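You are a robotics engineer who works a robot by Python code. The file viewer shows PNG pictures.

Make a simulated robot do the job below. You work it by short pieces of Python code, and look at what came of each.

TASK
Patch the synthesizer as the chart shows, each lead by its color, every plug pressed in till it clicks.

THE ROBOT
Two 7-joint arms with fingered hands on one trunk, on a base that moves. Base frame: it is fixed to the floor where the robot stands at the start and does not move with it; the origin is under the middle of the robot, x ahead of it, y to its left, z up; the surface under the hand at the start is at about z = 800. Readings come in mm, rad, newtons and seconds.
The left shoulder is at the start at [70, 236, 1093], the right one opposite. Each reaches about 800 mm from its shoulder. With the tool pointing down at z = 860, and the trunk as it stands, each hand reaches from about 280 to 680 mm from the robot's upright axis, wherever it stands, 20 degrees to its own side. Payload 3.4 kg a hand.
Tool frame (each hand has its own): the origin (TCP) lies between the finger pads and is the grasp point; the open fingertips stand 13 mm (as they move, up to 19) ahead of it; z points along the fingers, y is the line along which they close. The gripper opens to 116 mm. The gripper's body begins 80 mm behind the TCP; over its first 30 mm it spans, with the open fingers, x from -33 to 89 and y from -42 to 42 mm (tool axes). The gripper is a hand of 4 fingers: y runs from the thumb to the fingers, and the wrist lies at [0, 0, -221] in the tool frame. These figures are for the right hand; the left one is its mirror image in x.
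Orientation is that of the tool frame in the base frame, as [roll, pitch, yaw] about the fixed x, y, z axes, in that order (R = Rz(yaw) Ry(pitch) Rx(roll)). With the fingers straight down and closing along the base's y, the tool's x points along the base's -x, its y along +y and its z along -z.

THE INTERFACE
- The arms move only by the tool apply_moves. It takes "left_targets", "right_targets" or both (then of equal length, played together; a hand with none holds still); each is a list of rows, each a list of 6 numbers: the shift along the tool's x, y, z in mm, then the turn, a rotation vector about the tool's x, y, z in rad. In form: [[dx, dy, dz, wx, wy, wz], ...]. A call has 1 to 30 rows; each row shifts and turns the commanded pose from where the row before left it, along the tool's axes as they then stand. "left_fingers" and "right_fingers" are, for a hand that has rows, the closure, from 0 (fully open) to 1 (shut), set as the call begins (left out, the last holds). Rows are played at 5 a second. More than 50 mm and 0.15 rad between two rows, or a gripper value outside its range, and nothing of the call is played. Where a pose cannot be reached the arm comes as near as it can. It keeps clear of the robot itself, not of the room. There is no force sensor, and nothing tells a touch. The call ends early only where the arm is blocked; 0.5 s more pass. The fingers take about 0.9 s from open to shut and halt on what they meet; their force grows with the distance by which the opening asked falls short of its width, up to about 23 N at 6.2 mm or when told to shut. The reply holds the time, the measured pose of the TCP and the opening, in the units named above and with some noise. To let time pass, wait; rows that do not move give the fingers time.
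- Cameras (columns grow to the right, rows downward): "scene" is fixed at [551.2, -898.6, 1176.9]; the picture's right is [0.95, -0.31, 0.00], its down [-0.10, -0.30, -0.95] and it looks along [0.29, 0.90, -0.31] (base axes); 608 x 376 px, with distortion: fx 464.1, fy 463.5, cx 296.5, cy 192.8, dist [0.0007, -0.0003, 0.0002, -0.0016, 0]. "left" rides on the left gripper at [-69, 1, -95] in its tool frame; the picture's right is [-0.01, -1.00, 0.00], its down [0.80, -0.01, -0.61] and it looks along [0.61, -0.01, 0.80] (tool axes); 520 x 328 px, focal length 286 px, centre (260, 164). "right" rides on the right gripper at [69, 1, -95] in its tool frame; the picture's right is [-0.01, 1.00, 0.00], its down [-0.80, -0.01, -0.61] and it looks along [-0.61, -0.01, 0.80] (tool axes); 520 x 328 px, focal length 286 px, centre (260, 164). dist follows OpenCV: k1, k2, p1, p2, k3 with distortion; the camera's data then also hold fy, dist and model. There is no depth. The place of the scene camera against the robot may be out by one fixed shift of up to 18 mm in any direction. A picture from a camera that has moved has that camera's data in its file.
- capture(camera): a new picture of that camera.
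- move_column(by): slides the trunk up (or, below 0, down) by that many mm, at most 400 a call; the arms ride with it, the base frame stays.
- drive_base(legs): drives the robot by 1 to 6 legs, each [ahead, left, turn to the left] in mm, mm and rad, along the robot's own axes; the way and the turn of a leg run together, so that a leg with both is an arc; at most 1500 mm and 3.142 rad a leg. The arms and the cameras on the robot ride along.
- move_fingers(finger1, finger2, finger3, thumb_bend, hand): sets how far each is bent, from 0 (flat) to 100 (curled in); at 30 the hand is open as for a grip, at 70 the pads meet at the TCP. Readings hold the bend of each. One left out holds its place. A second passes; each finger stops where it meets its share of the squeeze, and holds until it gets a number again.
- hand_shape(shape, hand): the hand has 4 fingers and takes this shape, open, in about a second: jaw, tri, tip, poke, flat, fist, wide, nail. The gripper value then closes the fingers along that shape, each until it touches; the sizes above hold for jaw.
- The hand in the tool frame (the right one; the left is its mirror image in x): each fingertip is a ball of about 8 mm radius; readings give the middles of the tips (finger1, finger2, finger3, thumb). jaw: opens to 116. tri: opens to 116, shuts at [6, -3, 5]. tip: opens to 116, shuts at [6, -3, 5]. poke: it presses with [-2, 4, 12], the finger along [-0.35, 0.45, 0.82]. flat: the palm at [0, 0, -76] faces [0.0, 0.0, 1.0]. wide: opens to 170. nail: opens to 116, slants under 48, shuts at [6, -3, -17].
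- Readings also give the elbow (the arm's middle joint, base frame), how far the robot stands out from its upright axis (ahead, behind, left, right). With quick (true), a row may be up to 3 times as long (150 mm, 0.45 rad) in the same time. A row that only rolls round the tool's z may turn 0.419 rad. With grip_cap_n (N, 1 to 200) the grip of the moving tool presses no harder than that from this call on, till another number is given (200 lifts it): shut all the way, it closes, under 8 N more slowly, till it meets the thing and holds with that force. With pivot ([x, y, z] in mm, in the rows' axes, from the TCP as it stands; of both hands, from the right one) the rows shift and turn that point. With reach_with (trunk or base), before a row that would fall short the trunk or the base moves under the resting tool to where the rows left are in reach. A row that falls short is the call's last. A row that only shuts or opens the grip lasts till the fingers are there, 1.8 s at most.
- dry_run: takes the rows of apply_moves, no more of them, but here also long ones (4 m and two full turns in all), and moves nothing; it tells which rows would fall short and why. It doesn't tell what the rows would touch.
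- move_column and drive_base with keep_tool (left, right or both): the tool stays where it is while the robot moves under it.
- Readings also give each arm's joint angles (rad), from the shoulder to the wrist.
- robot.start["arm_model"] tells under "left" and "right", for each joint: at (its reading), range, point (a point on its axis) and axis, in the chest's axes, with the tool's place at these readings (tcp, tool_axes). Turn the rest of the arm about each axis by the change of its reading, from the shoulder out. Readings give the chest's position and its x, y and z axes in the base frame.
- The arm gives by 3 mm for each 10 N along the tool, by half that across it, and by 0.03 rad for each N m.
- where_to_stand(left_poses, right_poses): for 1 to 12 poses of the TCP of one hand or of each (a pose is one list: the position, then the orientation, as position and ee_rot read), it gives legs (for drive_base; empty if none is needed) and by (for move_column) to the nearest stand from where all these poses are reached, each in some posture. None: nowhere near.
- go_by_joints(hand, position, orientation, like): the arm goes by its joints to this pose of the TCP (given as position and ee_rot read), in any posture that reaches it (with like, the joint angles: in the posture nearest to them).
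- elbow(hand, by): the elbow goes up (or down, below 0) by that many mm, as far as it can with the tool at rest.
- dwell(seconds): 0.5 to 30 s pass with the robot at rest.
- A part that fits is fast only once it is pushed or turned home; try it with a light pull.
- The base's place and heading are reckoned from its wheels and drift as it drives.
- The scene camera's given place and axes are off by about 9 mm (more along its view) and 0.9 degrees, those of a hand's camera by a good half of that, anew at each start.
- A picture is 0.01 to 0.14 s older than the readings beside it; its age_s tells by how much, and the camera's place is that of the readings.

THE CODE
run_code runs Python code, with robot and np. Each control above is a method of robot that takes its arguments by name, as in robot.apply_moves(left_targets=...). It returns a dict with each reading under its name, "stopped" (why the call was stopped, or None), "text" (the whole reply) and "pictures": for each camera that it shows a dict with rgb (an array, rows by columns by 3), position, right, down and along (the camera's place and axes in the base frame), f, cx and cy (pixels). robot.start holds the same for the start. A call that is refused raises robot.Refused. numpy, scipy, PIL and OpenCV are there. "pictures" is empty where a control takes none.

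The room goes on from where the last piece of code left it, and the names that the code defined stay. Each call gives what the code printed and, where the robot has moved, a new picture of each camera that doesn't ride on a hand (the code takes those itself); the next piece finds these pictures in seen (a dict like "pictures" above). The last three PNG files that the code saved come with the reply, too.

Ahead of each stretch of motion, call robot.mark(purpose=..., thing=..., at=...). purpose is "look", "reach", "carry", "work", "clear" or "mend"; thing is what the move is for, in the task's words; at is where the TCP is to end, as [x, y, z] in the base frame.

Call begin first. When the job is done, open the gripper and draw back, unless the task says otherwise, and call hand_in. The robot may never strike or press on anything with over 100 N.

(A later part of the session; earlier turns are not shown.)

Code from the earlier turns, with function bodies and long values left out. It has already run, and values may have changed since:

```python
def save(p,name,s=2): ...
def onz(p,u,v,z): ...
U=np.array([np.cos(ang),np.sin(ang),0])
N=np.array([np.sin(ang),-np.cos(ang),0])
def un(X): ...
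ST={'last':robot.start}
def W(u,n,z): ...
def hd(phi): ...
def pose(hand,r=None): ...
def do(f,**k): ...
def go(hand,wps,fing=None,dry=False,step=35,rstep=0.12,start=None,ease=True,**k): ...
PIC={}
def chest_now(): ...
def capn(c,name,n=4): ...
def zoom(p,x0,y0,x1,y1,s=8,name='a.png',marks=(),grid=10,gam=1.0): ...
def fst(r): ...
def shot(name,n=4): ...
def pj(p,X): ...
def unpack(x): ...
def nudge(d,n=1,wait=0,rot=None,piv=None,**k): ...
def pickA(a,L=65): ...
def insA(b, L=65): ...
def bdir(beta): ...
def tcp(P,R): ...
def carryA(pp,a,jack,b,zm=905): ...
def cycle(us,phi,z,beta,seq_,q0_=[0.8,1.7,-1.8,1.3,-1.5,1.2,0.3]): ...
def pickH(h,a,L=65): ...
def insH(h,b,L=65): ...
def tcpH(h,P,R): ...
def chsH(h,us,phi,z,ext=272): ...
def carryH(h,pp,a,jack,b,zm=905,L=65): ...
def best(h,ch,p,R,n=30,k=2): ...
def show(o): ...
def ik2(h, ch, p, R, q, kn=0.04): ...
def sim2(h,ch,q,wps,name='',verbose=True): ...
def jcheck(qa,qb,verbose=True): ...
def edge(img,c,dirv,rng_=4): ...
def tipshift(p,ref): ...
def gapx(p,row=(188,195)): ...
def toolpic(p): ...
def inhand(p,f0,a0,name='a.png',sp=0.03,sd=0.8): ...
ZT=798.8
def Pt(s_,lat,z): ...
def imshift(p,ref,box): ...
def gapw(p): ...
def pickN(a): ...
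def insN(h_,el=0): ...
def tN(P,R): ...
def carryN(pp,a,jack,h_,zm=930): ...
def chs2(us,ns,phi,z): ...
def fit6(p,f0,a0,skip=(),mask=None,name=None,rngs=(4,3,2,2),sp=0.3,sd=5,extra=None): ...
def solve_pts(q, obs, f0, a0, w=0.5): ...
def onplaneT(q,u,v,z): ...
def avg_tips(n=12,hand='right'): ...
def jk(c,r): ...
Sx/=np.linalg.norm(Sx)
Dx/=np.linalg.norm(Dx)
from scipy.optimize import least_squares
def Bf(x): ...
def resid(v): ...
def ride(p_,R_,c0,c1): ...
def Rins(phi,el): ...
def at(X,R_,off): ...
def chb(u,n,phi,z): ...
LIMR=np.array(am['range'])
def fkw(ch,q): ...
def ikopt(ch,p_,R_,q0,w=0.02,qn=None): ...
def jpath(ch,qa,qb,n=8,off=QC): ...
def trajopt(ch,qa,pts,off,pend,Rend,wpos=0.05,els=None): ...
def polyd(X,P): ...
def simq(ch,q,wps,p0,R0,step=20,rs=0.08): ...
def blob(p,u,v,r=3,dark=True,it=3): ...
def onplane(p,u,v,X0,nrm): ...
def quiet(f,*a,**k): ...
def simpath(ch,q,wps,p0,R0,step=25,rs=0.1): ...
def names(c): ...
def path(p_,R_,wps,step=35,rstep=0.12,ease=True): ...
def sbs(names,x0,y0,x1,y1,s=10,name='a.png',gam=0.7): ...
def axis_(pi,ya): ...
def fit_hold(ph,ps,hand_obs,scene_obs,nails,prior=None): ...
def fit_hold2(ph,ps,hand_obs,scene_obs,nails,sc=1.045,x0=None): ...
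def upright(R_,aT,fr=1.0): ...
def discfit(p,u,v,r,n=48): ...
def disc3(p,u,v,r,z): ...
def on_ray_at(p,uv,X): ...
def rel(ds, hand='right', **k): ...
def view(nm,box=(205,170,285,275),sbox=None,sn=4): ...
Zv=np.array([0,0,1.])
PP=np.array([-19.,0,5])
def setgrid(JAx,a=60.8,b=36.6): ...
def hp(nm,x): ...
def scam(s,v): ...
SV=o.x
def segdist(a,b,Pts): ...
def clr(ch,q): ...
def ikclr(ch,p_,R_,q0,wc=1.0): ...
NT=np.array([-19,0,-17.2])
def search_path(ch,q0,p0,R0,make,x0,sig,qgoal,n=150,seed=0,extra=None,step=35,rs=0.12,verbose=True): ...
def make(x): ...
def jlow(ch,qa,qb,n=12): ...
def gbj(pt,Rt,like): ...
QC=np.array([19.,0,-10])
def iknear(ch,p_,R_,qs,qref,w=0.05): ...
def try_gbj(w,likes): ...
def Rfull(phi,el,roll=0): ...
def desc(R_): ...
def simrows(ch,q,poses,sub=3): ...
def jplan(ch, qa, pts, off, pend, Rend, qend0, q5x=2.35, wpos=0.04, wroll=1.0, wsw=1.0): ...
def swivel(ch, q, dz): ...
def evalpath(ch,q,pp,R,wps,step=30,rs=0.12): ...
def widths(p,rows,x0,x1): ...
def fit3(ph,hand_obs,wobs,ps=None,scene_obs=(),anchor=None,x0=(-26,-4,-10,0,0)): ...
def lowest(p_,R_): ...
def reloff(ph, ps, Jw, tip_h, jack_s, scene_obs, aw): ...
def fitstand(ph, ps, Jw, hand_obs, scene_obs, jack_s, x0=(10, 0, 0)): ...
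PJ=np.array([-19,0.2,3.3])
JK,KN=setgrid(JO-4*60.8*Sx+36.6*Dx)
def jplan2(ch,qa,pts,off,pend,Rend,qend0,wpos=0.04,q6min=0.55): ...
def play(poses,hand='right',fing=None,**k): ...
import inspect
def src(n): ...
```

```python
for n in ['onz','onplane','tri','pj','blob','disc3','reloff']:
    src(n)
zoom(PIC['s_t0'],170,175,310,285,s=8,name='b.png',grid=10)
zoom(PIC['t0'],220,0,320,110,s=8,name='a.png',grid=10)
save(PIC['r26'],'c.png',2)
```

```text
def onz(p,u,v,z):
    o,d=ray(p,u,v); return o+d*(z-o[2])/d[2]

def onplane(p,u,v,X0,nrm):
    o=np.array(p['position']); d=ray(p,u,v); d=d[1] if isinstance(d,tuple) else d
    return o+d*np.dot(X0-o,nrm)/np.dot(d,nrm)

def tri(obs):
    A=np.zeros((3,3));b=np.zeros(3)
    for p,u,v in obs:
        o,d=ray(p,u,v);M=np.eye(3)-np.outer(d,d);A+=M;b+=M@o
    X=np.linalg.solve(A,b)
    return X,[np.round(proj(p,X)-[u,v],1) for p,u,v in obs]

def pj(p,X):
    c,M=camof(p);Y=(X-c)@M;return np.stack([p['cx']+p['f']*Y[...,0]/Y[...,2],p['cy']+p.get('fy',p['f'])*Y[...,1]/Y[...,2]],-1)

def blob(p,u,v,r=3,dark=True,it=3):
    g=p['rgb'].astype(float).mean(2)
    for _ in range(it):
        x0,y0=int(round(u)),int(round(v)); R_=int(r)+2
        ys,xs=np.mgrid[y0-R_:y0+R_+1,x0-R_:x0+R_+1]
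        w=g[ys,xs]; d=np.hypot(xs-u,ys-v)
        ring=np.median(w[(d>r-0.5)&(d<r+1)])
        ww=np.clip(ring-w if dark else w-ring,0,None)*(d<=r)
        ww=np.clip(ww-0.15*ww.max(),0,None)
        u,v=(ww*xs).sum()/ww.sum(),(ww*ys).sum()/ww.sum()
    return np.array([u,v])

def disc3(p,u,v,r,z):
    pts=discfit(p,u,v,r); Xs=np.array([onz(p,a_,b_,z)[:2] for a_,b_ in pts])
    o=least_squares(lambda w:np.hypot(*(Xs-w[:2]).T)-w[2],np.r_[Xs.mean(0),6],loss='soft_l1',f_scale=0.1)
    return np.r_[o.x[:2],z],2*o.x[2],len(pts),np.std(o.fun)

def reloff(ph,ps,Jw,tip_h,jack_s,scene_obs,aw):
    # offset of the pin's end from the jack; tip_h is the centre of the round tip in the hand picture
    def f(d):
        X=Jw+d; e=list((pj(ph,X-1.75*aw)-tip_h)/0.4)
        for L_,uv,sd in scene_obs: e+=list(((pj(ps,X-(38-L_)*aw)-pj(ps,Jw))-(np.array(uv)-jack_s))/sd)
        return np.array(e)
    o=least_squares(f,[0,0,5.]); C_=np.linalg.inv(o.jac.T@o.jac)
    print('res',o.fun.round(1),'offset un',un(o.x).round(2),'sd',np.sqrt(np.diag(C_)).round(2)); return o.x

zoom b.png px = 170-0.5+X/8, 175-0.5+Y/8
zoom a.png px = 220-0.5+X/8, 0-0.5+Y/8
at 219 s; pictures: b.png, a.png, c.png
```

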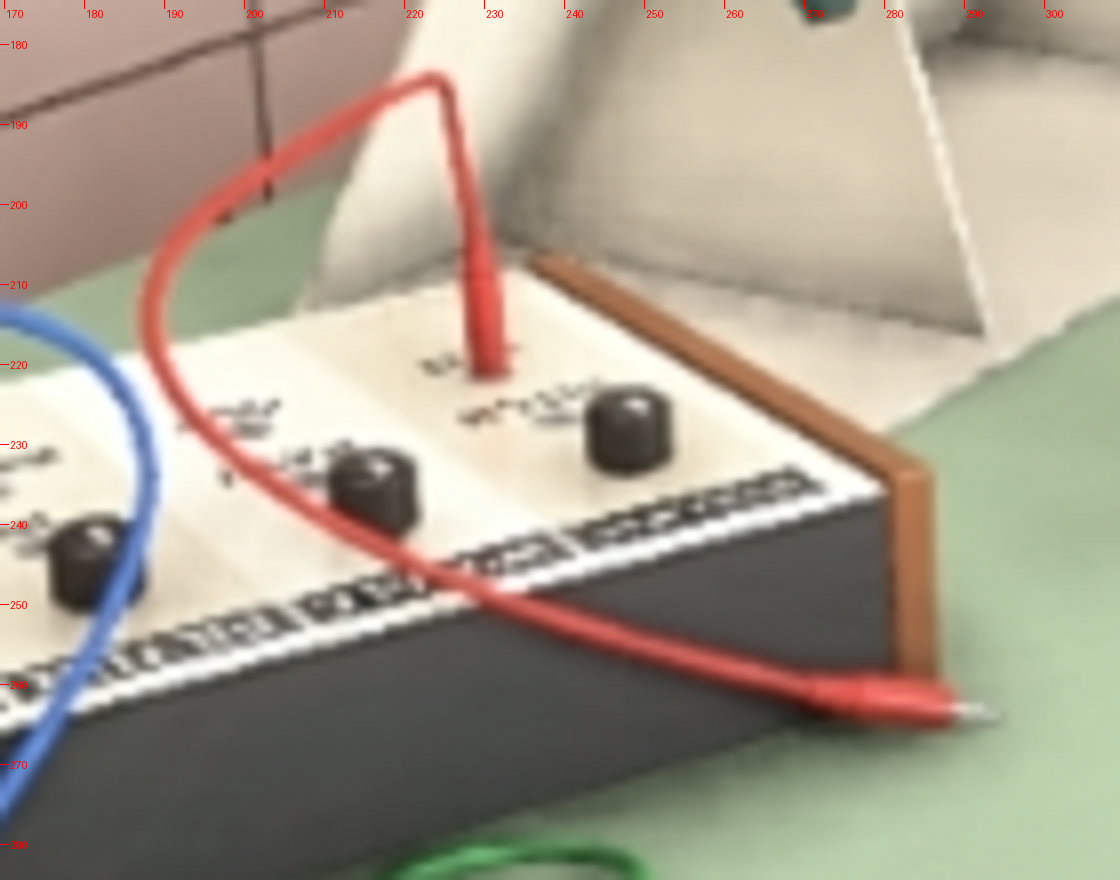

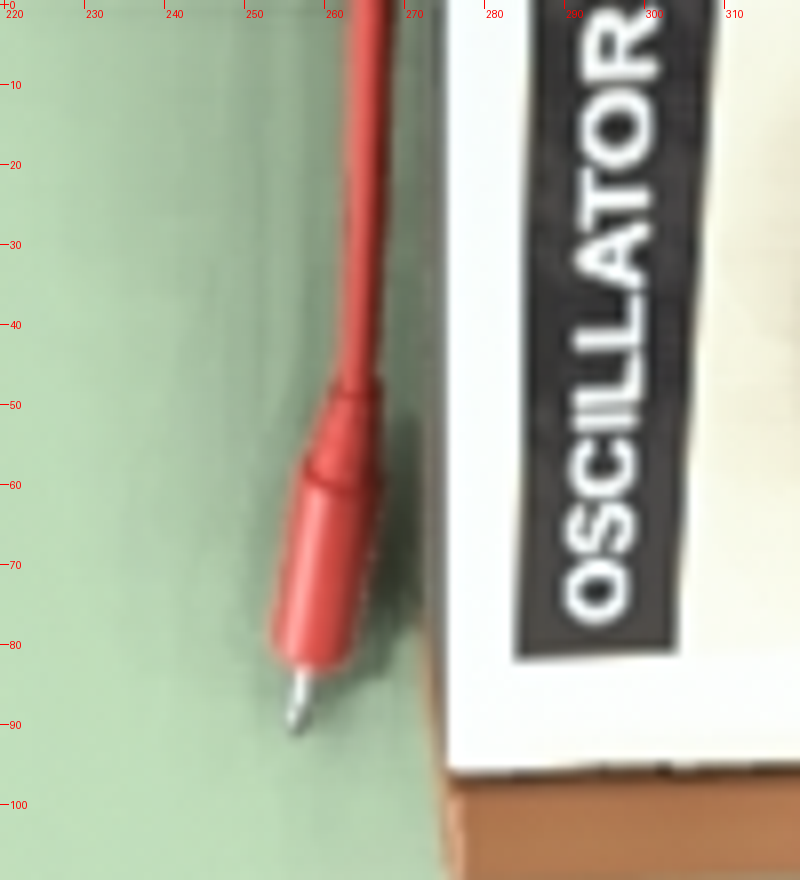

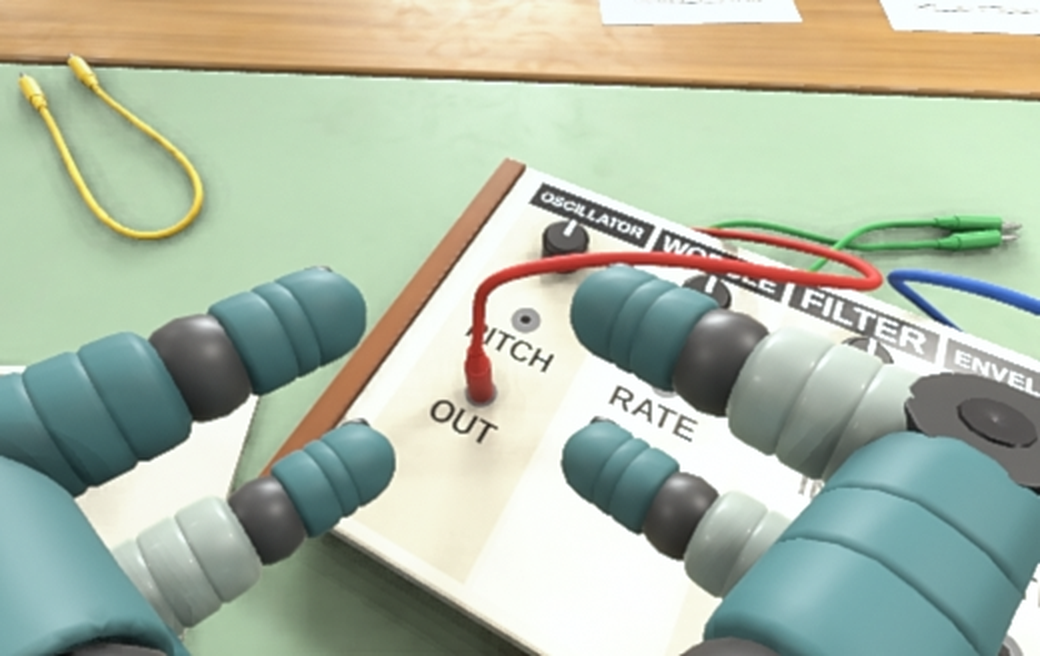

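```python
from scipy.interpolate import splprep, splev, CubicSpline
from scipy.spatial import cKDTree
print(SV)
sc=scam(PIC['s_t0'],SV)
def polyd(P2,pts):
    # distance of pts to polyline P2
    a=P2[:-1];d=P2[1:]-a; out=[]
    for x in pts:
        t=np.clip(((x-a)*d).sum(1)/np.maximum((d*d).sum(1),1e-9),0,1); r=x-(a+d*t[:,None]); i=np.argmin((r*r).sum(1))
        out.append(np.sign(d[i,0]*r[i,1]-d[i,1]*r[i,0])*np.hypot(*r[i]))
    return np.array(out)
def zp(X,Y,x0,y0,s): return [x0-.5+X/s,y0-.5+Y/s]
so=np.array([zp(X,Y,170,175,8) for X,Y in [(470,225),(458,160),(447,100),(432,82),(380,100),(300,145),(230,190),(180,240),(152,300),(160,360),(200,420),(260,475),(340,525),(420,568),(500,600),(600,635),(700,663),(800,688)]])
ho=np.array([zp(X,Y,220,0,8) for X,Y in [(370,10),(366,130),(361,260),(357,380)]])
r26o=np.array([[478,335],[480,300],[500,277],[560,265],[650,260],[740,268],[800,276],[850,283],[875,278],[860,262],[820,249],[760,237],[705,232]])/2-0.25
def cordfit(X0,views,wsm=0.05,fix=()):
    n=len(X0)
    def curve(X):
        t=np.arange(n); return CubicSpline(t,X)(np.linspace(0,n-1,12*n))
    def f(v):
        X=v.reshape(n,3); C=curve(X); e=[]
        for p,o,sd in views: e.append(polyd(pj(p,C),o)/sd)
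        L=np.linalg.norm(np.diff(X,axis=0),axis=1); e.append((L-L.mean())*0.5)
        e.append(np.diff(X,3,axis=0).ravel()*wsm)
        for i,Y,sd in fix: e.append((X[i]-Y)/sd)
        return np.concatenate(e)
    o=least_squares(f,np.array(X0).ravel(),max_nfev=60); X=o.x.reshape(n,3)
    return X,curve(X),o
X0=np.array([W(*a) for a in [(484,480,890),(478,485,922),(450,505,930),(415,522,922),(380,535,905),(365,550,880),(385,567,855),(415,582,835),(448.3,597.6,817.4)]])
Xr,Cr,o=cordfit(X0,[(sc,so,0.7),(PIC['t0'],ho,0.5),(PIC['r26'],r26o,0.8)],fix=[(0,JK['oout']+34.3*Zv,2),(-1,W(448.3,597.6,817.4),1)])
print(o.fun[:35].round(1)); 
Lc=np.r_[0,np.cumsum(np.linalg.norm(np.diff(Cr,axis=0),axis=1))]; print('len',Lc[-1])
wall0=W(475.7,601.8,855.5)
for s_ in range(0,int(Lc[-1]),15):
    X=np.array([np.interp(Lc[-1]-s_,Lc,Cr[:,k]) for k in range(3)]); print(s_,un(X).round(1),'Sx %.1f Dx %.1f'%((X-wall0)@Sx,(X-wall0)@Dx))
print({k:(round((v-wall0)@Sx,1),round((v-wall0)@Dx,1),round(v[2],1)) for k,v in (KN.items() if isinstance(KN,dict) else enumerate(KN))})
print({k:(round((v-wall0)@Sx,1),round((v-wall0)@Dx,1)) for k,v in JK.items()})
print(LIMR)
```

```text
[ -0.43  23.83 -10.46   0.01   0.02  -0.  ]
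[ 0.6 -1.4 -0.8  0.1 -0.2 -0.1  0.4  1.   0.8 -0.3  0.   0.9  0.8  0.6  0.1  0.2  0.4  0.9 -0.3 -0.4  0.4 -0.3  0.3  0.6 -1.2  0.1  1.1 -4.3  3.3  0.4 -0.6  0.9  1.6
 -2.7  2.8]
len 327.8004777893129
0 [448.5 598.2 816.9] Sx -26.2 Dx 8.1
15 [436.5 592.1 823.4] Sx -39.7 Dx 7.6
30 [424.4 586.4 830.2] Sx -53.1 Dx 7.6
45 [412.5 580.4 837.2] Sx -66.3 Dx 7.0
60 [401.4 573.3 844.3] Sx -79.4 Dx 5.2
75 [392.  564.1 851.3] Sx -91.9 Dx 0.8
90 [385.4 552.2 857.7] Sx -102.8 Dx -7.2
105 [380.4 539.8 864.4] Sx -112.5 Dx -16.4
120 [374.5 528.7 872.6] Sx -122.5 Dx -24.0
135 [367.6 519.6 882.3] Sx -132.6 Dx -29.3
150 [361.6 511.7 893.5] Sx -141.3 Dx -34.1
165 [360.5 504.9 906.5] Sx -145.2 Dx -39.7
180 [369.2 501.4 917.9] Sx -138.7 Dx -46.6
195 [382.2 499.9 925.1] Sx -127.6 Dx -53.4
210 [396.5 498.4 929.3] Sx -115.2 Dx -60.7
225 [411.2 495.6 930.4] Sx -103.1 Dx -69.4
240 [425.7 491.9 929.6] Sx -91.4 Dx -78.8
255 [440.3 488.5 929.7] Sx -79.6 Dx -88.0
270 [455.  485.8 930.3] Sx -67.4 Dx -96.7
285 [469.6 483.4 928.1] Sx -55.1 Dx -104.9
300 [479.6 481.8 917.7] Sx -46.7 Dx -110.6
315 [481.9 481.  903. ] Sx -44.9 Dx -112.3
{0: (np.float64(-285.9), np.float64(-36.2), np.float64(855.5)), 1: (np.float64(-225.1), np.float64(-36.2), np.float64(855.5)), 2: (np.float64(-164.3), np.float64(-36.2), np.float64(855.5)), 3: (np.float64(-103.5), np.float64(-36.2), np.float64(855.5)), 4: (np.float64(-42.7), np.float64(-36.2), np.float64(855.5))}
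{'ampin': (np.float64(-285.9), np.float64(-77.2)), 'level': (np.float64(-285.9), np.float64(-113.8)), 'gate': (np.float64(-225.1), np.float64(-77.2)), 'envout': (np.float64(-225.1), np.float64(-113.8)), 'fin': (np.float64(-164.3), np.float64(-77.2)), 'sweep': (np.float64(-164.3), np.float64(-113.8)), 'fout': (np.float64(-164.3), np.float64(-150.4)), 'rate': (np.float64(-103.5), np.float64(-77.2)), 'wout': (np.float64(-103.5), np.float64(-113.8)), 'pitch': (np.float64(-42.7), np.float64(-77.2)), 'oout': (np.float64(-42.7), np.float64(-113.8))}
[[-1.15  2.97]
 [-0.4   2.57]
 [-2.57  2.57]
 [ 0.03  2.51]
 [-2.86  2.86]
 [-2.01  2.01]
 [-3.    3.  ]]
at 219 s; pictures: none, as the robot has not moved
```

```python
print(list(PIC.keys()))
sbs(['r14','r18','r20'],200,90,320,260,s=4,name='a.png',gam=0.7)
r=ST['last']; print({k:v for k,v in r.items() if k not in('pictures','text')})
```

```text
['chart', 'a1', 'a2', 'a3', 'a4', 'a5', 's5', 'a6', 's6', 'g1', 'g2', 'g3', 'g4', 's7', 'g5', 'g6', 'g7', 'g8', 'g9', 'g10', 'g11', 'g12', 'g13', 'g14', 'g15', 'j1', 's8', 'g16', 'g17', 'g18', 's9', 'g19', 's10', 'g20', 'g21', 's11', 'g22', 's12', 'g23', 'g24', 's13', 'b1', 's14', 'b2', 'b3', 'b4', 'b5', 's15', 'c1', 's_c1', 'c2', 'c3', 's16', 'c4', 's17', 'c5', 's18', 'c6', 's19', 'c7', 's20', 'c8', 's21', 'c9', 's22', 'c10', 's23', 'c11', 's_c11', 'c12', 's_c12', 'c13', 's_c13', 'c14', 's_c14', 'c15', 's_c15', 'c16', 's_c16', 's24', 'c17', 'c18', 'r0', 'r1', 'r2', 'r3', 'r4', 'r5', 's_r5', 'r6', 's_r6', 'r7', 's_r7', 'r8', 'r9', 'r10', 'r11', 's_r11', 'r12', 's_r12', 'r13', 's_r13', 'r14', 's_r14', 'r15', 's_r15', 'r16', 's_r16', 'r17', 's_r17', 'r18', 's_r18', 'r19', 'r20', 's_r20', 'r21', 's_r21', 'r22', 's_r22', 'r23', 's_r23', 'r24', 's_r24', 'r25', 's_r25', 'r26', 'r27', 's_r27',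 't0', 's_t0']
{'stopped': None, 't': 218.8, 'left_position': [1074.7, 539.3, 1430.3], 'left_ee_rot': [-3.117, 1.419, 2.406], 'left_finger_gap': 115.7, 'left_shape': 'jaw', 'left_bend': [30.0, 30.0, 30.0, 30.0], 'left_fingertips': [[-18.5, 65.3, 4.9], [19.8, 65.9, 4.6], [18.9, -66.2, 4.8], [-18.6, -65.4, 5.3]], 'left_joint angles': [1.299, 1.733, -1.18, 2.089, -1.058, 0.257, -1.986], 'left_elbow': [657.1, 849.9, 1437.2], 'right_position': [736.4, -195.6, 966.5], 'right_ee_rot': [3.14, 0.002, -2.904], 'right_finger_gap': 34.9, 'right_shape': 'nail', 'right_bend': [61.0, 62.0, 62.0, 48.0], 'right_fingertips': [[18.4, 25.2, -17.0], [-19.4, 25.2, -18.1], [-19.2, -24.8, -17.0], [19.2, -24.7, -17.5]], 'right_joint angles': [0.941, 1.218, -1.496, 1.349, -1.676, 1.016, 1.196], 'right_elbow': [483.4, -132.2, 1350.0], "right joints allow a turn about the tool's z of": [1.745, -4.189], 'trunk travel left (down, up)': [-927.0, 13.0], 'robot x, y, heading': [459.0, 373.7, -0.29], 'stands out': [593.0, 263.0, 572.0, 551.0], 'chest position': [459.3, 378.4, 1420.2], 'chest axes': [[0.9591, -0.283, -0.0019], [0.283, 0.9591, 0.0], [0.0018, -0.0006, 1.0]]}
at 219 s; pictures: a.png
```

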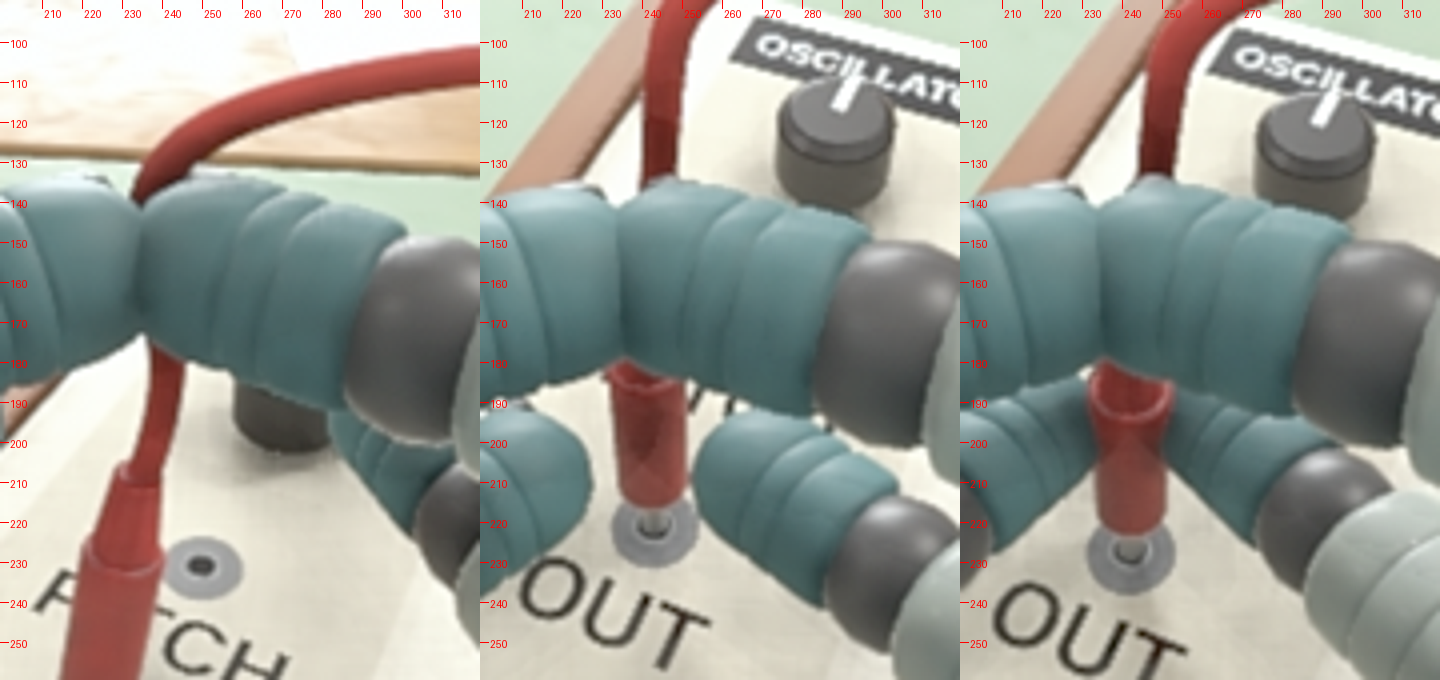

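```python
zoom(PIC['s_t0'],80,200,220,350,s=7,name='b.png',grid=10)
zoom(PIC['r26'],400,95,520,185,s=8,name='a.png',grid=10)
p=PIC['t0']
def toolpt(p,u,v,x):
    X=onplane(p,u,v,p['t']+p['R'][:,0]*x,p['R'][:,0]); return p['R'].T@(X-p['t'])
for nm,(X,Y,x) in {'QL tip':(318,314,19),'QL j':(195,370,19),'QL k':(10,430,19),'QR tip':(615,312,19),'QR j':(718,362,19),'QR k':(1000,420,19),'PL tip':(358,457,-19),'PL j':(265,520,-19),'PL k':(110,590,-19),'PR tip':(598,457,-19),'PR j':(678,518,-19),'PR k':(800,570,-19)}.items():
    print(nm,toolpt(p,X/2-.25,Y/2-.25,x).round(1))
```

```text
zoom b.png px = 80-0.5+X/7, 200-0.5+Y/7
zoom a.png px = 400-0.5+X/8, 95-0.5+Y/8
QL tip [ 19.  -25.1 -16. ]
QL j [ 19.  -39.7 -29.9]
QL k [ 19.  -59.2 -41.5]
QR tip [ 19.   25.  -16.3]
QR j [ 19.   38.7 -29.3]
QR k [ 19.   73.1 -41.6]
PL tip [-19.  -25.3 -15.2]
PL j [-19.  -39.7 -30.1]
PL k [-19.  -61.7 -43.5]
PR tip [-19.   25.2 -15.9]
PR j [-19.   38.6 -30.7]
PR k [-19.   57.6 -41.4]
at 219 s; pictures: b.png, a.png
```

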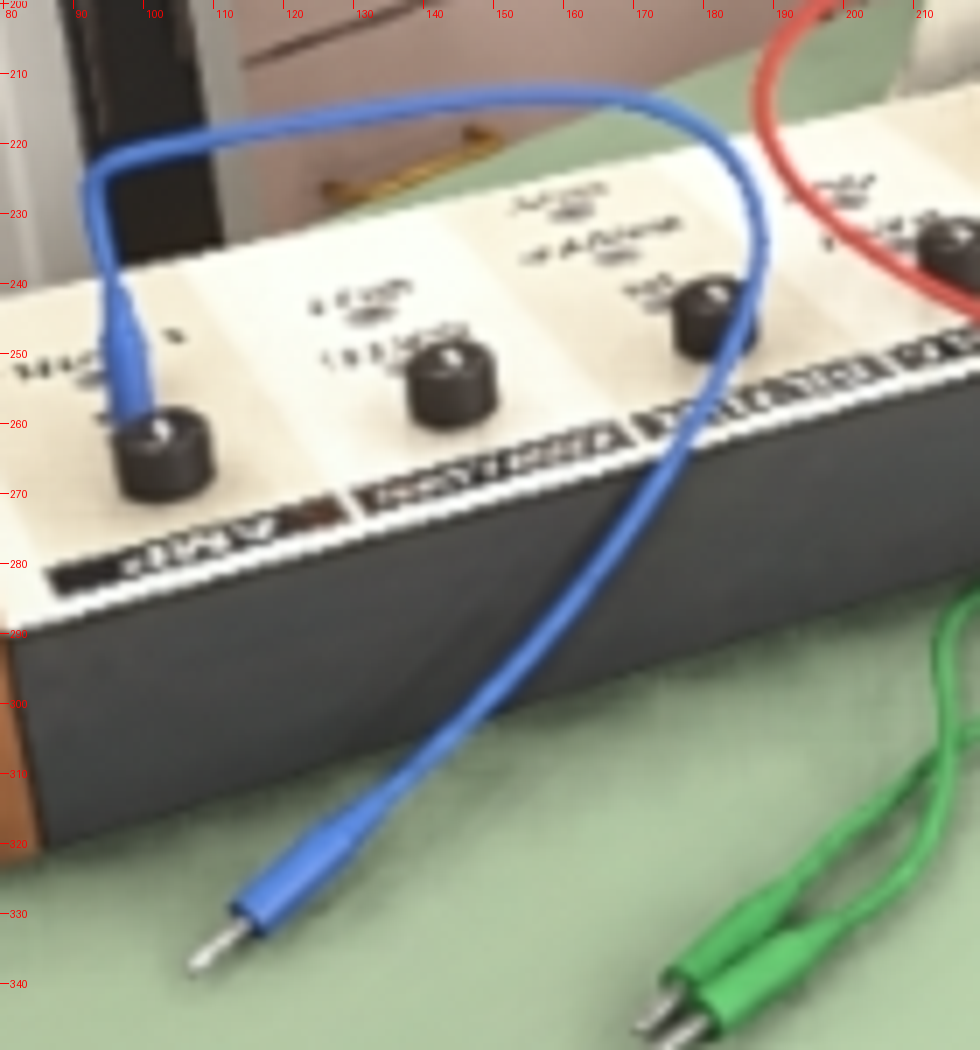

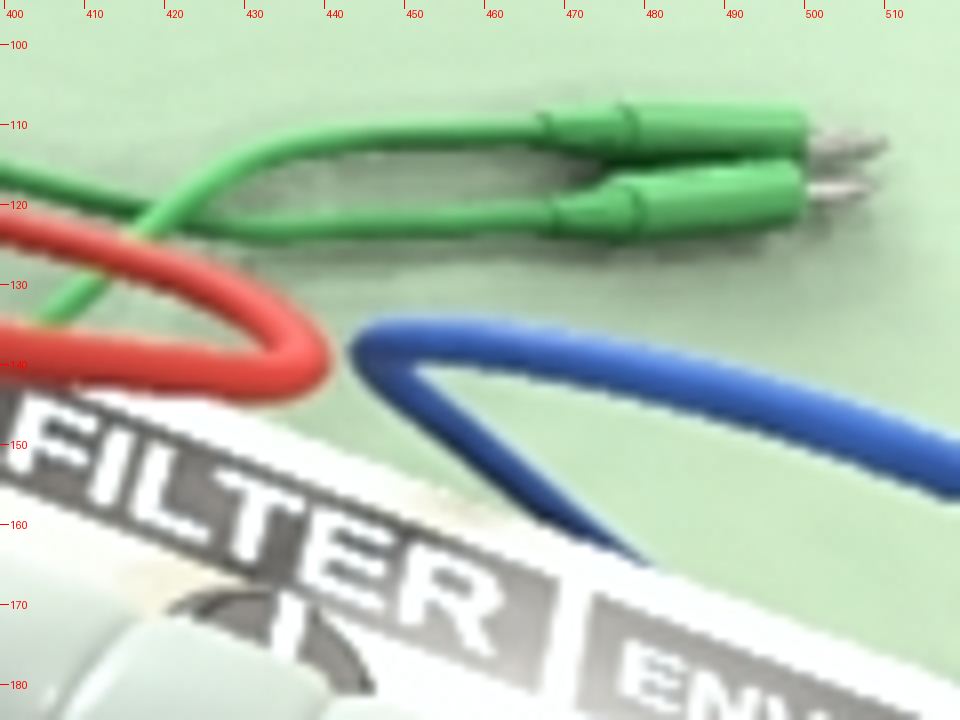

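```python
sb=np.array([zp(X,Y,80,200,7) for X,Y in [(112,280),(100,230),(94,185),(115,160),(200,137),(350,113),(500,97),(620,97),(690,122),(740,175),(758,240),(748,320),(705,415),(640,515),(560,620),(470,720),(385,800)]])
hb=np.array([zp(X,Y,400,95,8) for X,Y in [(950,468),(800,418),(650,375),(500,345),(410,340),(372,355),(420,410),(500,472),(590,535)]])
tipB=onz(sc,*zp(195,968,80,200,7),ZT+1.8); print('blue tip',un(tipB))
X0=np.array([W(*a) for a in [(248,412,890),(250,420,918),(285,450,922),(320,480,915),(345,505,895),(335,525,870),(300,532,848),(265,532,832),(230,528,817)]])
Xb,Cb,o=cordfit(X0,[(sc,sb,0.7),(PIC['r26'],hb,0.8)],fix=[(0,JK['ampin']+34.3*Zv,2),(-1,tipB+W(45,8,0)-W(0,0,0)+15*Zv,6)])
print(o.fun[:26].round(1))
Lb=np.r_[0,np.cumsum(np.linalg.norm(np.diff(Cb,axis=0),axis=1))]; print('len',Lb[-1])
for s_ in range(0,int(Lb[-1]),20):
    X=np.array([np.interp(Lb[-1]-s_,Lb,Cb[:,k]) for k in range(3)]); print(s_,un(X).round(1),'Sx %.1f Dx %.1f'%((X-wall0)@Sx,(X-wall0)@Dx))
def handcaps(y0,yP=None):
    # capsules (a,b,r,name) in the tool frame, nail shape, tip centres at +-y0
    out=[]
    for x,nm,yy in ((19,'Q',y0),(-19,'P',y0 if yP is None else yP)):
        for s in (1,-1):
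            t=np.array([x,s*yy,-17.]); j=np.array([x,s*(yy+14),-30.]); k=np.array([x,s*(0.7*yy+47),-43.]); b=np.array([x,s*32,-85.]); n=t+np.array([0,-s*4,9.5])
            out+=[(t,j,8.5,nm+'+-'[s<0]+'d'),(j,k,10.5,nm+'+-'[s<0]+'m'),(k,b,13,nm+'+-'[s<0]+'p'),(t,n,2,nm+'+-'[s<0]+'n')]
    out+=[(np.array([0,0,-110.]),np.array([0,0,-200.]),42,'palm'),(np.array([69,0,-105.]),np.array([80,0,-120.]),22,'cam')]
    return out
def hclear(p_,R_,y0,obs,yP=None):
    res={}
    for nm,(pts,r0) in obs.items():
        T=(pts-p_)@R_; best=(1e9,'')
        for a,b,r,n in handcaps(y0,yP):
            d=b-a; t=np.clip((T-a)@d/(d@d),0,1); dd=np.linalg.norm(T-a-t[:,None]*d,axis=1).min()-r-r0
            if dd<best[0]: best=(round(dd,1),n)
        res[nm]=best
    return res
th=np.linspace(0,2*np.pi,16,endpoint=False)
KP=np.array([k+Zv*h+rr*(np.cos(t)*U+np.sin(t)*N) for k in (KN.values() if isinstance(KN,dict) else KN) for t in th for h,rr in ((17,9),(8,10),(17,4))])
OB={'red':(Cr,1.75),'blue':(Cb,1.75),'knobs':(KP,0)}
QT=np.array([19,0,-17.2])
for s_ in (195,205,215,225):
  X=np.array([np.interp(Lc[-1]-s_,Lc,Cr[:,k]) for k in range(3)])
  for ph in (140,150,160):
    R_=pickN(-hd(ph)); w=at(X-16*Zv,R_,QT)
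    print(s_,ph,un(R_[:,0]).round(2),hclear(*w,20,OB),hclear(*w,7,OB))
```

```text
blue tip [178.61 525.25 800.6 ]
[ 1.3  0.9 -1.6 -0.9  1.7 -0.9  0.2  0.7 -0.5 -0.3 -0.4 -1.6  0.2  2.   0.5 -0.9  0.5 -1.3 -0.4  3.6 -1.7  0.9  0.3 -1.9  2.4 -0.9]
len 339.49641724122074
0 [221.1 530.5 815.4] Sx -261.1 Dx 41.9
20 [236.7 535.7 826.3] Sx -244.8 Dx 40.1
40 [255.6 535.4 832.5] Sx -227.7 Dx 31.8
60 [274.9 532.8 837.2] Sx -211.2 Dx 21.5
80 [293.4 530.6 844.2] Sx -195.3 Dx 11.6
100 [307.8 531.6 857.8] Sx -181.9 Dx 6.6
120 [319.4 532.1 873.9] Sx -171.1 Dx 2.2
140 [334.5 524.7 884.3] Sx -160.5 Dx -10.9
160 [347.4 512.4 893.1] Sx -153.9 Dx -27.5
180 [345.7 501.  908.2] Sx -160.3 Dx -37.1
200 [333.1 491.3 920.2] Sx -175.7 Dx -40.6
220 [319.3 477.4 922.8] Sx -194.1 Dx -47.5
240 [305.9 462.7 920.9] Sx -212.4 Dx -55.2
260 [290.6 450.  921. ] Sx -231.7 Dx -60.3
280 [273.7 439.6 923.4] Sx -251.4 Dx -62.7
300 [256.7 429.4 922.4] Sx -271.1 Dx -64.9
320 [249.1 419.7 907.9] Sx -282.0 Dx -70.5
195 140 [ 0.64 -0.77  0.  ] {'red': (np.float64(6.0), 'Q-d'), 'blue': (np.float64(1.9), 'P-m'), 'knobs': (np.float64(25.8), 'Q+n')} {'red': (np.float64(0.5), 'Q-d'), 'blue': (np.float64(3.5), 'P-p'), 'knobs': (np.float64(30.3), 'Q+n')}
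195 150 [ 0.5  -0.87  0.  ] {'red': (np.float64(3.3), 'Q-d'), 'blue': (np.float64(2.9), 'Q-p'), 'knobs': (np.float64(26.3), 'Q+n')} {'red': (np.float64(-1.4), 'Q-d'), 'blue': (np.float64(5.1), 'Q-p'), 'knobs': (np.float64(30.4), 'Q+n')}
195 160 [ 0.34 -0.94  0.  ] {'red': (np.float64(0.1), 'Q-d'), 'blue': (np.float64(-2.3), 'Q-p'), 'knobs': (np.float64(27.1), 'P+n')} {'red': (np.float64(-3.4), 'Q-d'), 'blue': (np.float64(-0.2), 'Q-p'), 'knobs': (np.float64(30.5), 'P+n')}
205 140 [ 0.64 -0.77  0.  ] {'red': (np.float64(4.3), 'P-d'), 'blue': (np.float64(0.6), 'P-m'), 'knobs': (np.float64(29.3), 'Q+n')} {'red': (np.float64(1.3), 'Q-d'), 'blue': (np.float64(2.9), 'P-p'), 'knobs': (np.float64(32.0), 'Q+n')}
205 150 [ 0.5  -0.87  0.  ] {'red': (np.float64(4.0), 'Q-d'), 'blue': (np.float64(7.7), 'P-m'), 'knobs': (np.float64(29.3), 'P+n')} {'red': (np.float64(-0.6), 'Q-d'), 'blue': (np.float64(8.9), 'P-p'), 'knobs': (np.float64(31.1), 'P+n')}
205 160 [ 0.34 -0.94  0.  ] {'red': (np.float64(0.5), 'Q-d'), 'blue': (np.float64(3.9), 'Q-p'), 'knobs': (np.float64(28.7), 'P+n')} {'red': (np.float64(-3.0), 'Q-d'), 'blue': (np.float64(7.4), 'Q-p'), 'knobs': (np.float64(29.6), 'P+n')}
215 140 [ 0.64 -0.77  0.  ] {'red': (np.float64(0.6), 'P-d'), 'blue': (np.float64(3.0), 'P-p'), 'knobs': (np.float64(30.3), 'P+n')} {'red': (np.float64(2.7), 'Q-d'), 'blue': (np.float64(5.3), 'P-p'), 'knobs': (np.float64(31.1), 'P+n')}
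215 150 [ 0.5  -0.87  0.  ] {'red': (np.float64(5.6), 'Q-d'), 'blue': (np.float64(6.7), 'P-p'), 'knobs': (np.float64(30.1), 'P+n')} {'red': (np.float64(0.4), 'Q-m'), 'blue': (np.float64(9.3), 'P-p'), 'knobs': (np.float64(30.2), 'P+n')}
215 160 [ 0.34 -0.94  0.  ] {'red': (np.float64(1.8), 'Q-d'), 'blue': (np.float64(11.0), 'Q-p'), 'knobs': (np.float64(30.4), 'P+n')} {'red': (np.float64(-2.6), 'Q-m'), 'blue': (np.float64(15.2), 'Q-p'), 'knobs': (np.float64(29.9), 'P+n')}
225 140 [ 0.64 -0.77  0.  ] {'red': (np.float64(-3.1), 'P-d'), 'blue': (np.float64(6.6), 'P-p'), 'knobs': (np.float64(30.3), 'P+n')} {'red': (np.float64(0.2), 'P-m'), 'blue': (np.float64(9.6), 'P-p'), 'knobs': (np.float64(30.2), 'P+n')}
225 150 [ 0.5  -0.87  0.  ] {'red': (np.float64(3.1), 'P-m'), 'blue': (np.float64(7.3), 'P-p'), 'knobs': (np.float64(30.7), 'P+n')} {'red': (np.float64(1.5), 'Q-m'), 'blue': (np.float64(11.4), 'P-p'), 'knobs': (np.float64(30.2), 'P+n')}
225 160 [ 0.34 -0.94  0.  ] {'red': (np.float64(4.0), 'Q-m'), 'blue': (np.float64(13.3), 'P-p'), 'knobs': (np.float64(30.6), 'P-n')} {'red': (np.float64(-1.6), 'Q-m'), 'blue': (np.float64(17.1), 'P-p'), 'knobs': (np.float64(30.2), 'P-n')}
at 219 s; pictures: none, as the robot has not moved
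```

```python
ch=chest_now(); q=np.array(ST['last']['right_joint angles']); p0,R0=pose('right')
Xq=np.array([np.interp(Lc[-1]-213,Lc,Cr[:,k]) for k in range(3)])
Rq=pickN(-hd(149)); wq=at(Xq-16*Zv,Rq,QT); wpre=(wq[0]+50*Zv,Rq)
def SD(sx,dx,z): 
    X=wall0+sx*Sx+dx*Dx; X[2]=z; return X
def sd(X): return np.array([(X-wall0)@Sx,(X-wall0)@Dx,X[2]]).round(1)
wA=at(SD(-50,45,985),pickN(-hd(160)),QT)
poses,Qs,e,m,dq=evalpath(ch,q,p0,R0,[wpre,wq,at(SD(-90,0,940),pickN(-hd(152)),QT),wA])
print(e,m.min(),dq); print(Qs[::3].round(2)); print(np.min([clr(ch,x) for x in Qs],axis=0))
robot.mark(purpose='reach',thing='red lead (its cord, to lead the free plug out from the wall)',at=[float(x) for x in wq[0]])
r=go('right',[wpre],fing=0.8,rstep=0.14)
shot('t1'); capn('scene','s_t1'); save(PIC['t1'],'a.png',2)
```

```text
0.0001564619257342842 0.0023477616280769276 1.0162744238399255
[[ 0.94  1.22 -1.5   1.34 -1.67  1.01  1.25]
 [ 0.9   1.29 -1.51  1.45 -1.7   0.97  1.65]
 [ 0.86  1.35 -1.52  1.54 -1.72  0.93  2.04]
 [ 0.83  1.41 -1.54  1.62 -1.75  0.88  2.43]
 [ 0.79  1.46 -1.56  1.69 -1.78  0.83  2.82]
 [-0.13  1.28 -0.57  1.61 -1.97  0.91  2.96]
 [ 0.1   1.16 -0.56  1.34 -1.92  1.07  2.66]
 [ 0.36  1.07 -0.57  1.18 -1.96  1.26  2.42]]
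[390.3  219.99 200.05]
t 223.3 stopped None base [459.0, 373.7, -0.29] chest [459.6, 377.8, 1420.9]
right p [ 627.5 -154.9  945.8] un [390.18 515.28 945.8 ] gap 22.7 q [-0.384, 0.658, 0.281, 1.733, -2.436, 1.491, 2.59] elb un [ 266.09  242.5  1210.8 ]
 err [ 1.05 -0.47 -0.77] [-0.2   0.18  0.32]
at 223 s; pictures: scene, a.png
```

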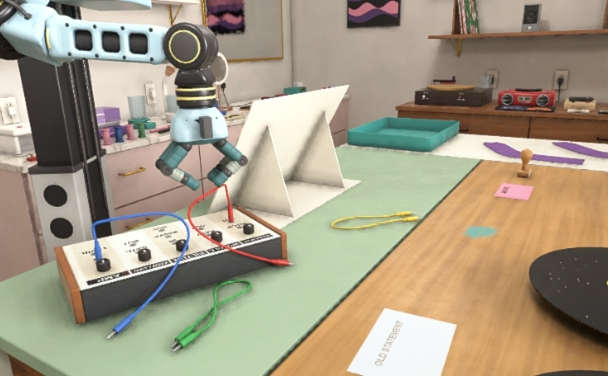

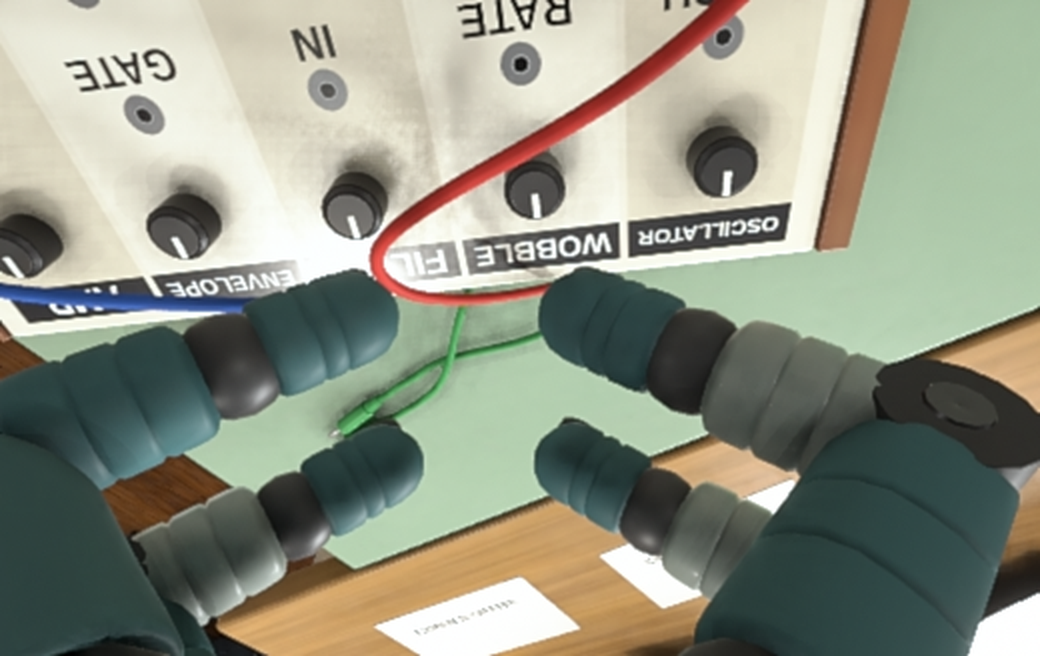

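```python
h1=np.array([[735,5],[680,45],[620,88],[560,128],[500,163],[450,192],[410,218],[386,240],[379,262],[388,283],[410,295],[450,300],[500,297],[540,290]])/2-0.25
print([ (k,(pj(PIC['t1'],JK[k])*2+.5).round(0)) for k in ('gate','fin','rate','pitch')])
Xr,Cr,o=cordfit(Xr,[(sc,so,0.8),(PIC['t0'],ho,0.5),(PIC['r26'],r26o,2.5),(PIC['t1'],h1,0.6)],wsm=0.08,fix=[(0,JK['oout']+34.3*Zv,2),(-1,W(448.3,597.6,817.4),1)])
print(o.fun[:49].round(1)); 
Lc=np.r_[0,np.cumsum(np.linalg.norm(np.diff(Cr,axis=0),axis=1))]; print('len',Lc[-1])
for s_ in range(60,int(Lc[-1]),15):
    X=np.array([np.interp(Lc[-1]-s_,Lc,Cr[:,k]) for k in range(3)]); print(s_,un(X).round(1),sd(X),(wq[1].T@(X-wq[0])).round(1))
OB['red']=(Cr,1.75)
print(hclear(*wq,19.5,OB),hclear(*wq,7,OB))
```

```text
[('gate', array([124., 101.])), ('fin', array([314.,  78.])), ('rate', array([511.,  55.])), ('pitch', array([718.,  30.]))]
[ 0.3 -1.7 -0.4  1.1 -0.  -0.1  0.   0.4  1.2  0.4 -0.4 -0.4 -0.4  0.2  0.2  0.  -0.2  0.8 -0.7  0.2  0.7 -0.3  0.6 -0.1 -0.4  1.3  0.9  0.7  0.8  1.2  1.  -0.2 -1.1
 -1.4 -1.2 -1.6  1.4  0.9 -0.7 -0.9 -0.8  0.2  1.2 -1.3 -0.1  1.1 -0.4 -0.5  1.3]
len 328.97902652803873
60 [400.6 575.2 844.8] [-79.4   7.3 844.8] [-46.6  40.7  51.8]
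75 [389.5 569.1 852.8] [-92.    6.4 852.8] [-47.1  28.1  43.8]
90 [379.  562.  860.9] [-104.5    4.4  860.9] [-46.5  15.5  35.7]
105 [369.5 553.7 869. ] [-116.6    0.8  869. ] [-44.2   3.   27.6]
120 [361.8 543.9 877.3] [-127.7   -4.9  877.3] [-39.7  -8.6  19.3]
135 [356.8 532.7 885.8] [-137.   -12.9  885.8] [-32.8 -18.7  10.8]
150 [355.1 520.8 894.8] [-143.5  -23.   894.8] [-23.5 -26.3   1.8]
165 [358.3 509.6 904. ] [-145.3  -34.6  904. ] [-12.2 -29.3  -7.4]
180 [366.9 500.9 912.5] [-141.1  -46.1  912.5] [ -0.3 -26.4 -15.9]
195 [378.9 495.2 919.3] [-132.5  -56.3  919.3] [ 10.8 -19.  -22.7]
210 [392.8 492.3 924.1] [-121.1  -64.7  924.1] [ 20.5  -8.6 -27.5]
225 [407.5 491.2 927. ] [-108.3  -71.8  927. ] [ 28.9   3.4 -30.5]
240 [422.3 490.8 929. ] [-95.  -78.5 929. ] [ 37.   15.9 -32.4]
255 [437.2 489.9 930.5] [-81.8 -85.5 930.5] [ 45.4  28.2 -33.9]
270 [452.1 488.4 930.7] [-68.9 -93.1 930.7] [ 54.4  40.2 -34.2]
285 [466.6 486.2 927.7] [ -56.7 -101.1  927.7] [ 63.7  51.5 -31.1]
300 [477.7 483.7 918.4] [ -47.6 -108.1  918.4] [ 71.6  59.8 -21.8]
315 [482.2 481.7 904.4] [ -44.4 -111.8  904.4] [75.6 62.6 -7.8]
{'red': (np.float64(-1.2), 'Q-d'), 'blue': (np.float64(6.2), 'P-p'), 'knobs': (np.float64(29.9), 'P+n')} {'red': (np.float64(-7.0), 'Q-d'), 'blue': (np.float64(8.4), 'P-p'), 'knobs': (np.float64(30.3), 'P+n')}
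at 223 s; pictures: none, as the robot has not moved
```

```python
res=[]
for ph in (140,145,149):
  R_=pickN(-hd(ph))
  for dx in (2,5,8,11):
    for dy in (0,3,6,9,12):
      for dz in (3,):
        P_=wq[0]+wq[1]@np.array([dx,dy,dz])
        c=min(hclear(P_+h*Zv,R_,19.5,{'r':OB['red']})['r'][0] for h in (0,6,12,18,24))
        cs=hclear(P_,R_,7,OB)
        T=(Cr-P_)@R_; i=np.argmin(abs(T[:,0]-19)+1e3*(abs(T[:,1])>25))
        res.append((c,ph,dx,dy,dz,cs['red'][0],cs['blue'][0],T[i].round(1)))
for x in sorted(res,key=lambda x:-x[0])[:10]: print(x)
```

```text
(np.float64(0.4), 149, 11, 6, 3, np.float64(-0.8), np.float64(6.5), array([ 18.6,  -1.6, -33.7]))
(np.float64(-0.2), 149, 8, 3, 3, np.float64(-1.3), np.float64(5.0), array([ 19.9,  -1.2, -33.2]))
(np.float64(-0.6), 149, 5, 0, 3, np.float64(-1.8), np.float64(4.2), array([ 19.3,  -3.4, -32. ]))
(np.float64(-0.7), 145, 11, 9, 3, np.float64(-2.1), np.float64(8.0), array([ 18.2,  -5.9, -33.7]))
(np.float64(-1.1), 145, 5, 0, 3, np.float64(-1.6), np.float64(3.2), array([ 19.1,  -4.7, -32. ]))
(np.float64(-1.1), 149, 8, 0, 3, np.float64(0.1), np.float64(3.7), array([ 19.9,   1.8, -33.2]))
(np.float64(-1.2), 145, 8, 3, 3, np.float64(-1.0), np.float64(4.6), array([ 19.7,  -2.6, -33.2]))
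(np.float64(-1.2), 149, 11, 9, 3, np.float64(-2.5), np.float64(8.0), array([ 18.6,  -4.6, -33.7]))
(np.float64(-1.3), 149, 11, 3, 3, np.float64(-0.5), np.float64(5.0), array([ 18.6,   1.4, -33.7]))
(np.float64(-1.5), 145, 11, 6, 3, np.float64(-0.4), np.float64(6.5), array([ 18.4,  -2.9, -33.7]))
at 223 s; pictures: none, as the robot has not moved
```

```python
wq2=(wq[0]+wq[1]@np.array([10,4,3.]),Rq)
r=go('right',[(wq2[0]+30*Zv,Rq),wq2],step=20)
shot('t2'); capn('scene','s_t2'); save(PIC['t2'],'a.png',2); zoom(PIC['s_t2'],140,140,310,285,s=6,name='b.png')
```

```text
t 224.6 stopped None base [459.0, 373.7, -0.29] chest [459.5, 377.9, 1420.9]
right p [ 627.9 -144.6  894.7] un [396.97 507.53 894.7 ] gap 22.7 q [-0.339, 0.599, 0.19, 1.595, -2.496, 1.358, 2.569] elb un [ 279.15  234.16 1204.5 ]
 err [-1.12 -0.63  1.13] [ 0.17 -0.42 -0.14]
zoom b.png px = 140-0.5+X/6, 140-0.5+Y/6
at 225 s; pictures: scene, a.png, b.png
```

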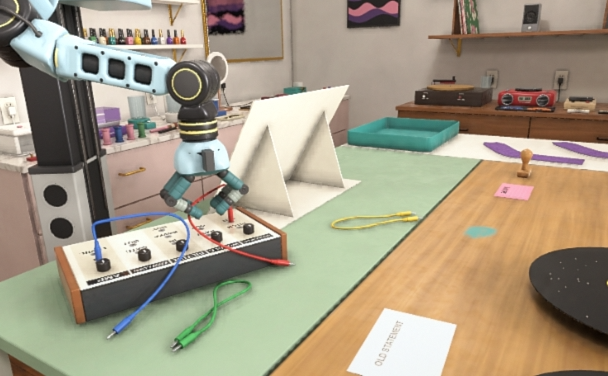

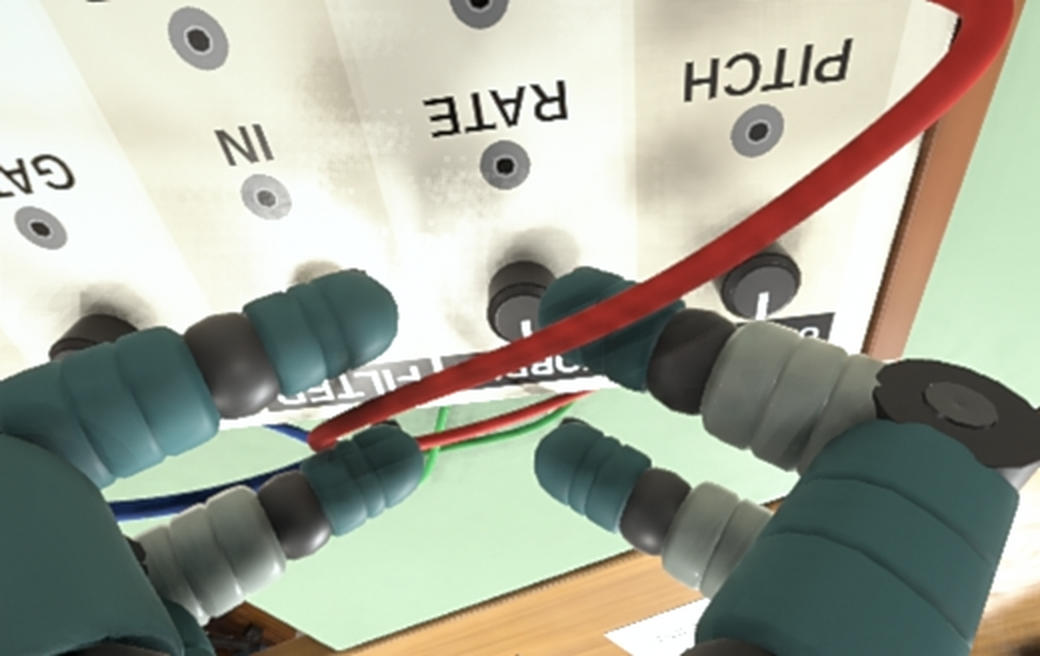

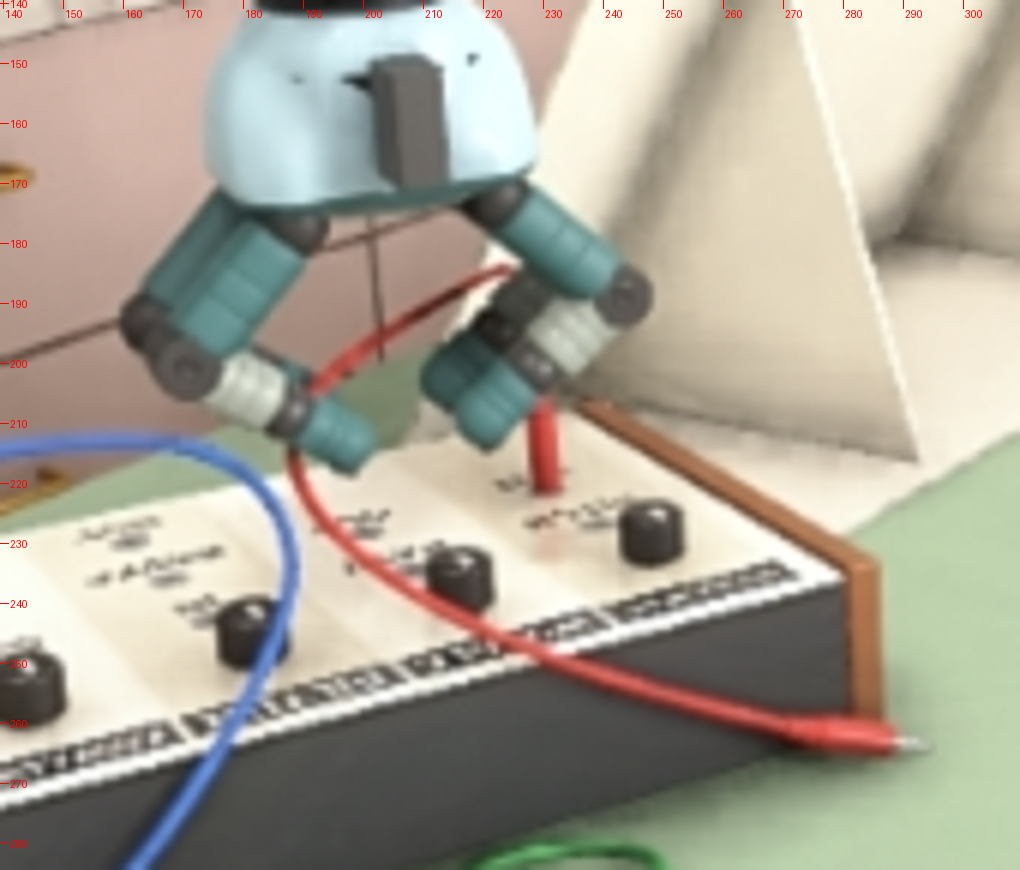

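```python
wA=at(SD(-50,25,985),pickN(-hd(165)),QT)
robot.mark(purpose='carry',thing='red lead (free plug, out from the wall)',at=[float(x) for x in wA[0]])
r=do(robot.apply_moves,right_targets=[[0]*6],right_fingers=1.0,grip_cap_n=10); print(r['right_fingertips'],r['right_finger_gap'])
ch=chest_now(); q=np.array(r['right_joint angles']); p0,R0=pose('right')
wps=[at(SD(-108,-45,930),pickN(-hd(150)),QT),at(SD(-88,-5,952),pickN(-hd(156)),QT),wA]
poses,Qs,e,m,dq=evalpath(ch,q,p0,R0,wps,step=16); print(e,m.min(),dq,len(poses))
if m.min()>0.1 and e<0.01: r=play(poses)
shot('t3'); capn('scene','s_t3'); save(PIC['t3'],'a.png',2); zoom(PIC['s_t3'],160,110,360,300,s=5,name='b.png')
```

```text
[[19.0, 5.7, -18.3], [-18.8, 5.6, -18.0], [-19.4, -4.7, -17.9], [18.6, -4.6, -16.9]] 0.0
0.00012417486530460123 0.37778920603251587 0.06412589807147162 10
t 228.8 None [416.4 622.9 967.1] [414.9 621.9 967.8] [0.12, 0.761, 0.017, 1.307, -2.393, 1.508, 2.239]
zoom b.png px = 160-0.5+X/5, 110-0.5+Y/5
at 230 s; pictures: scene, a.png, b.png
```

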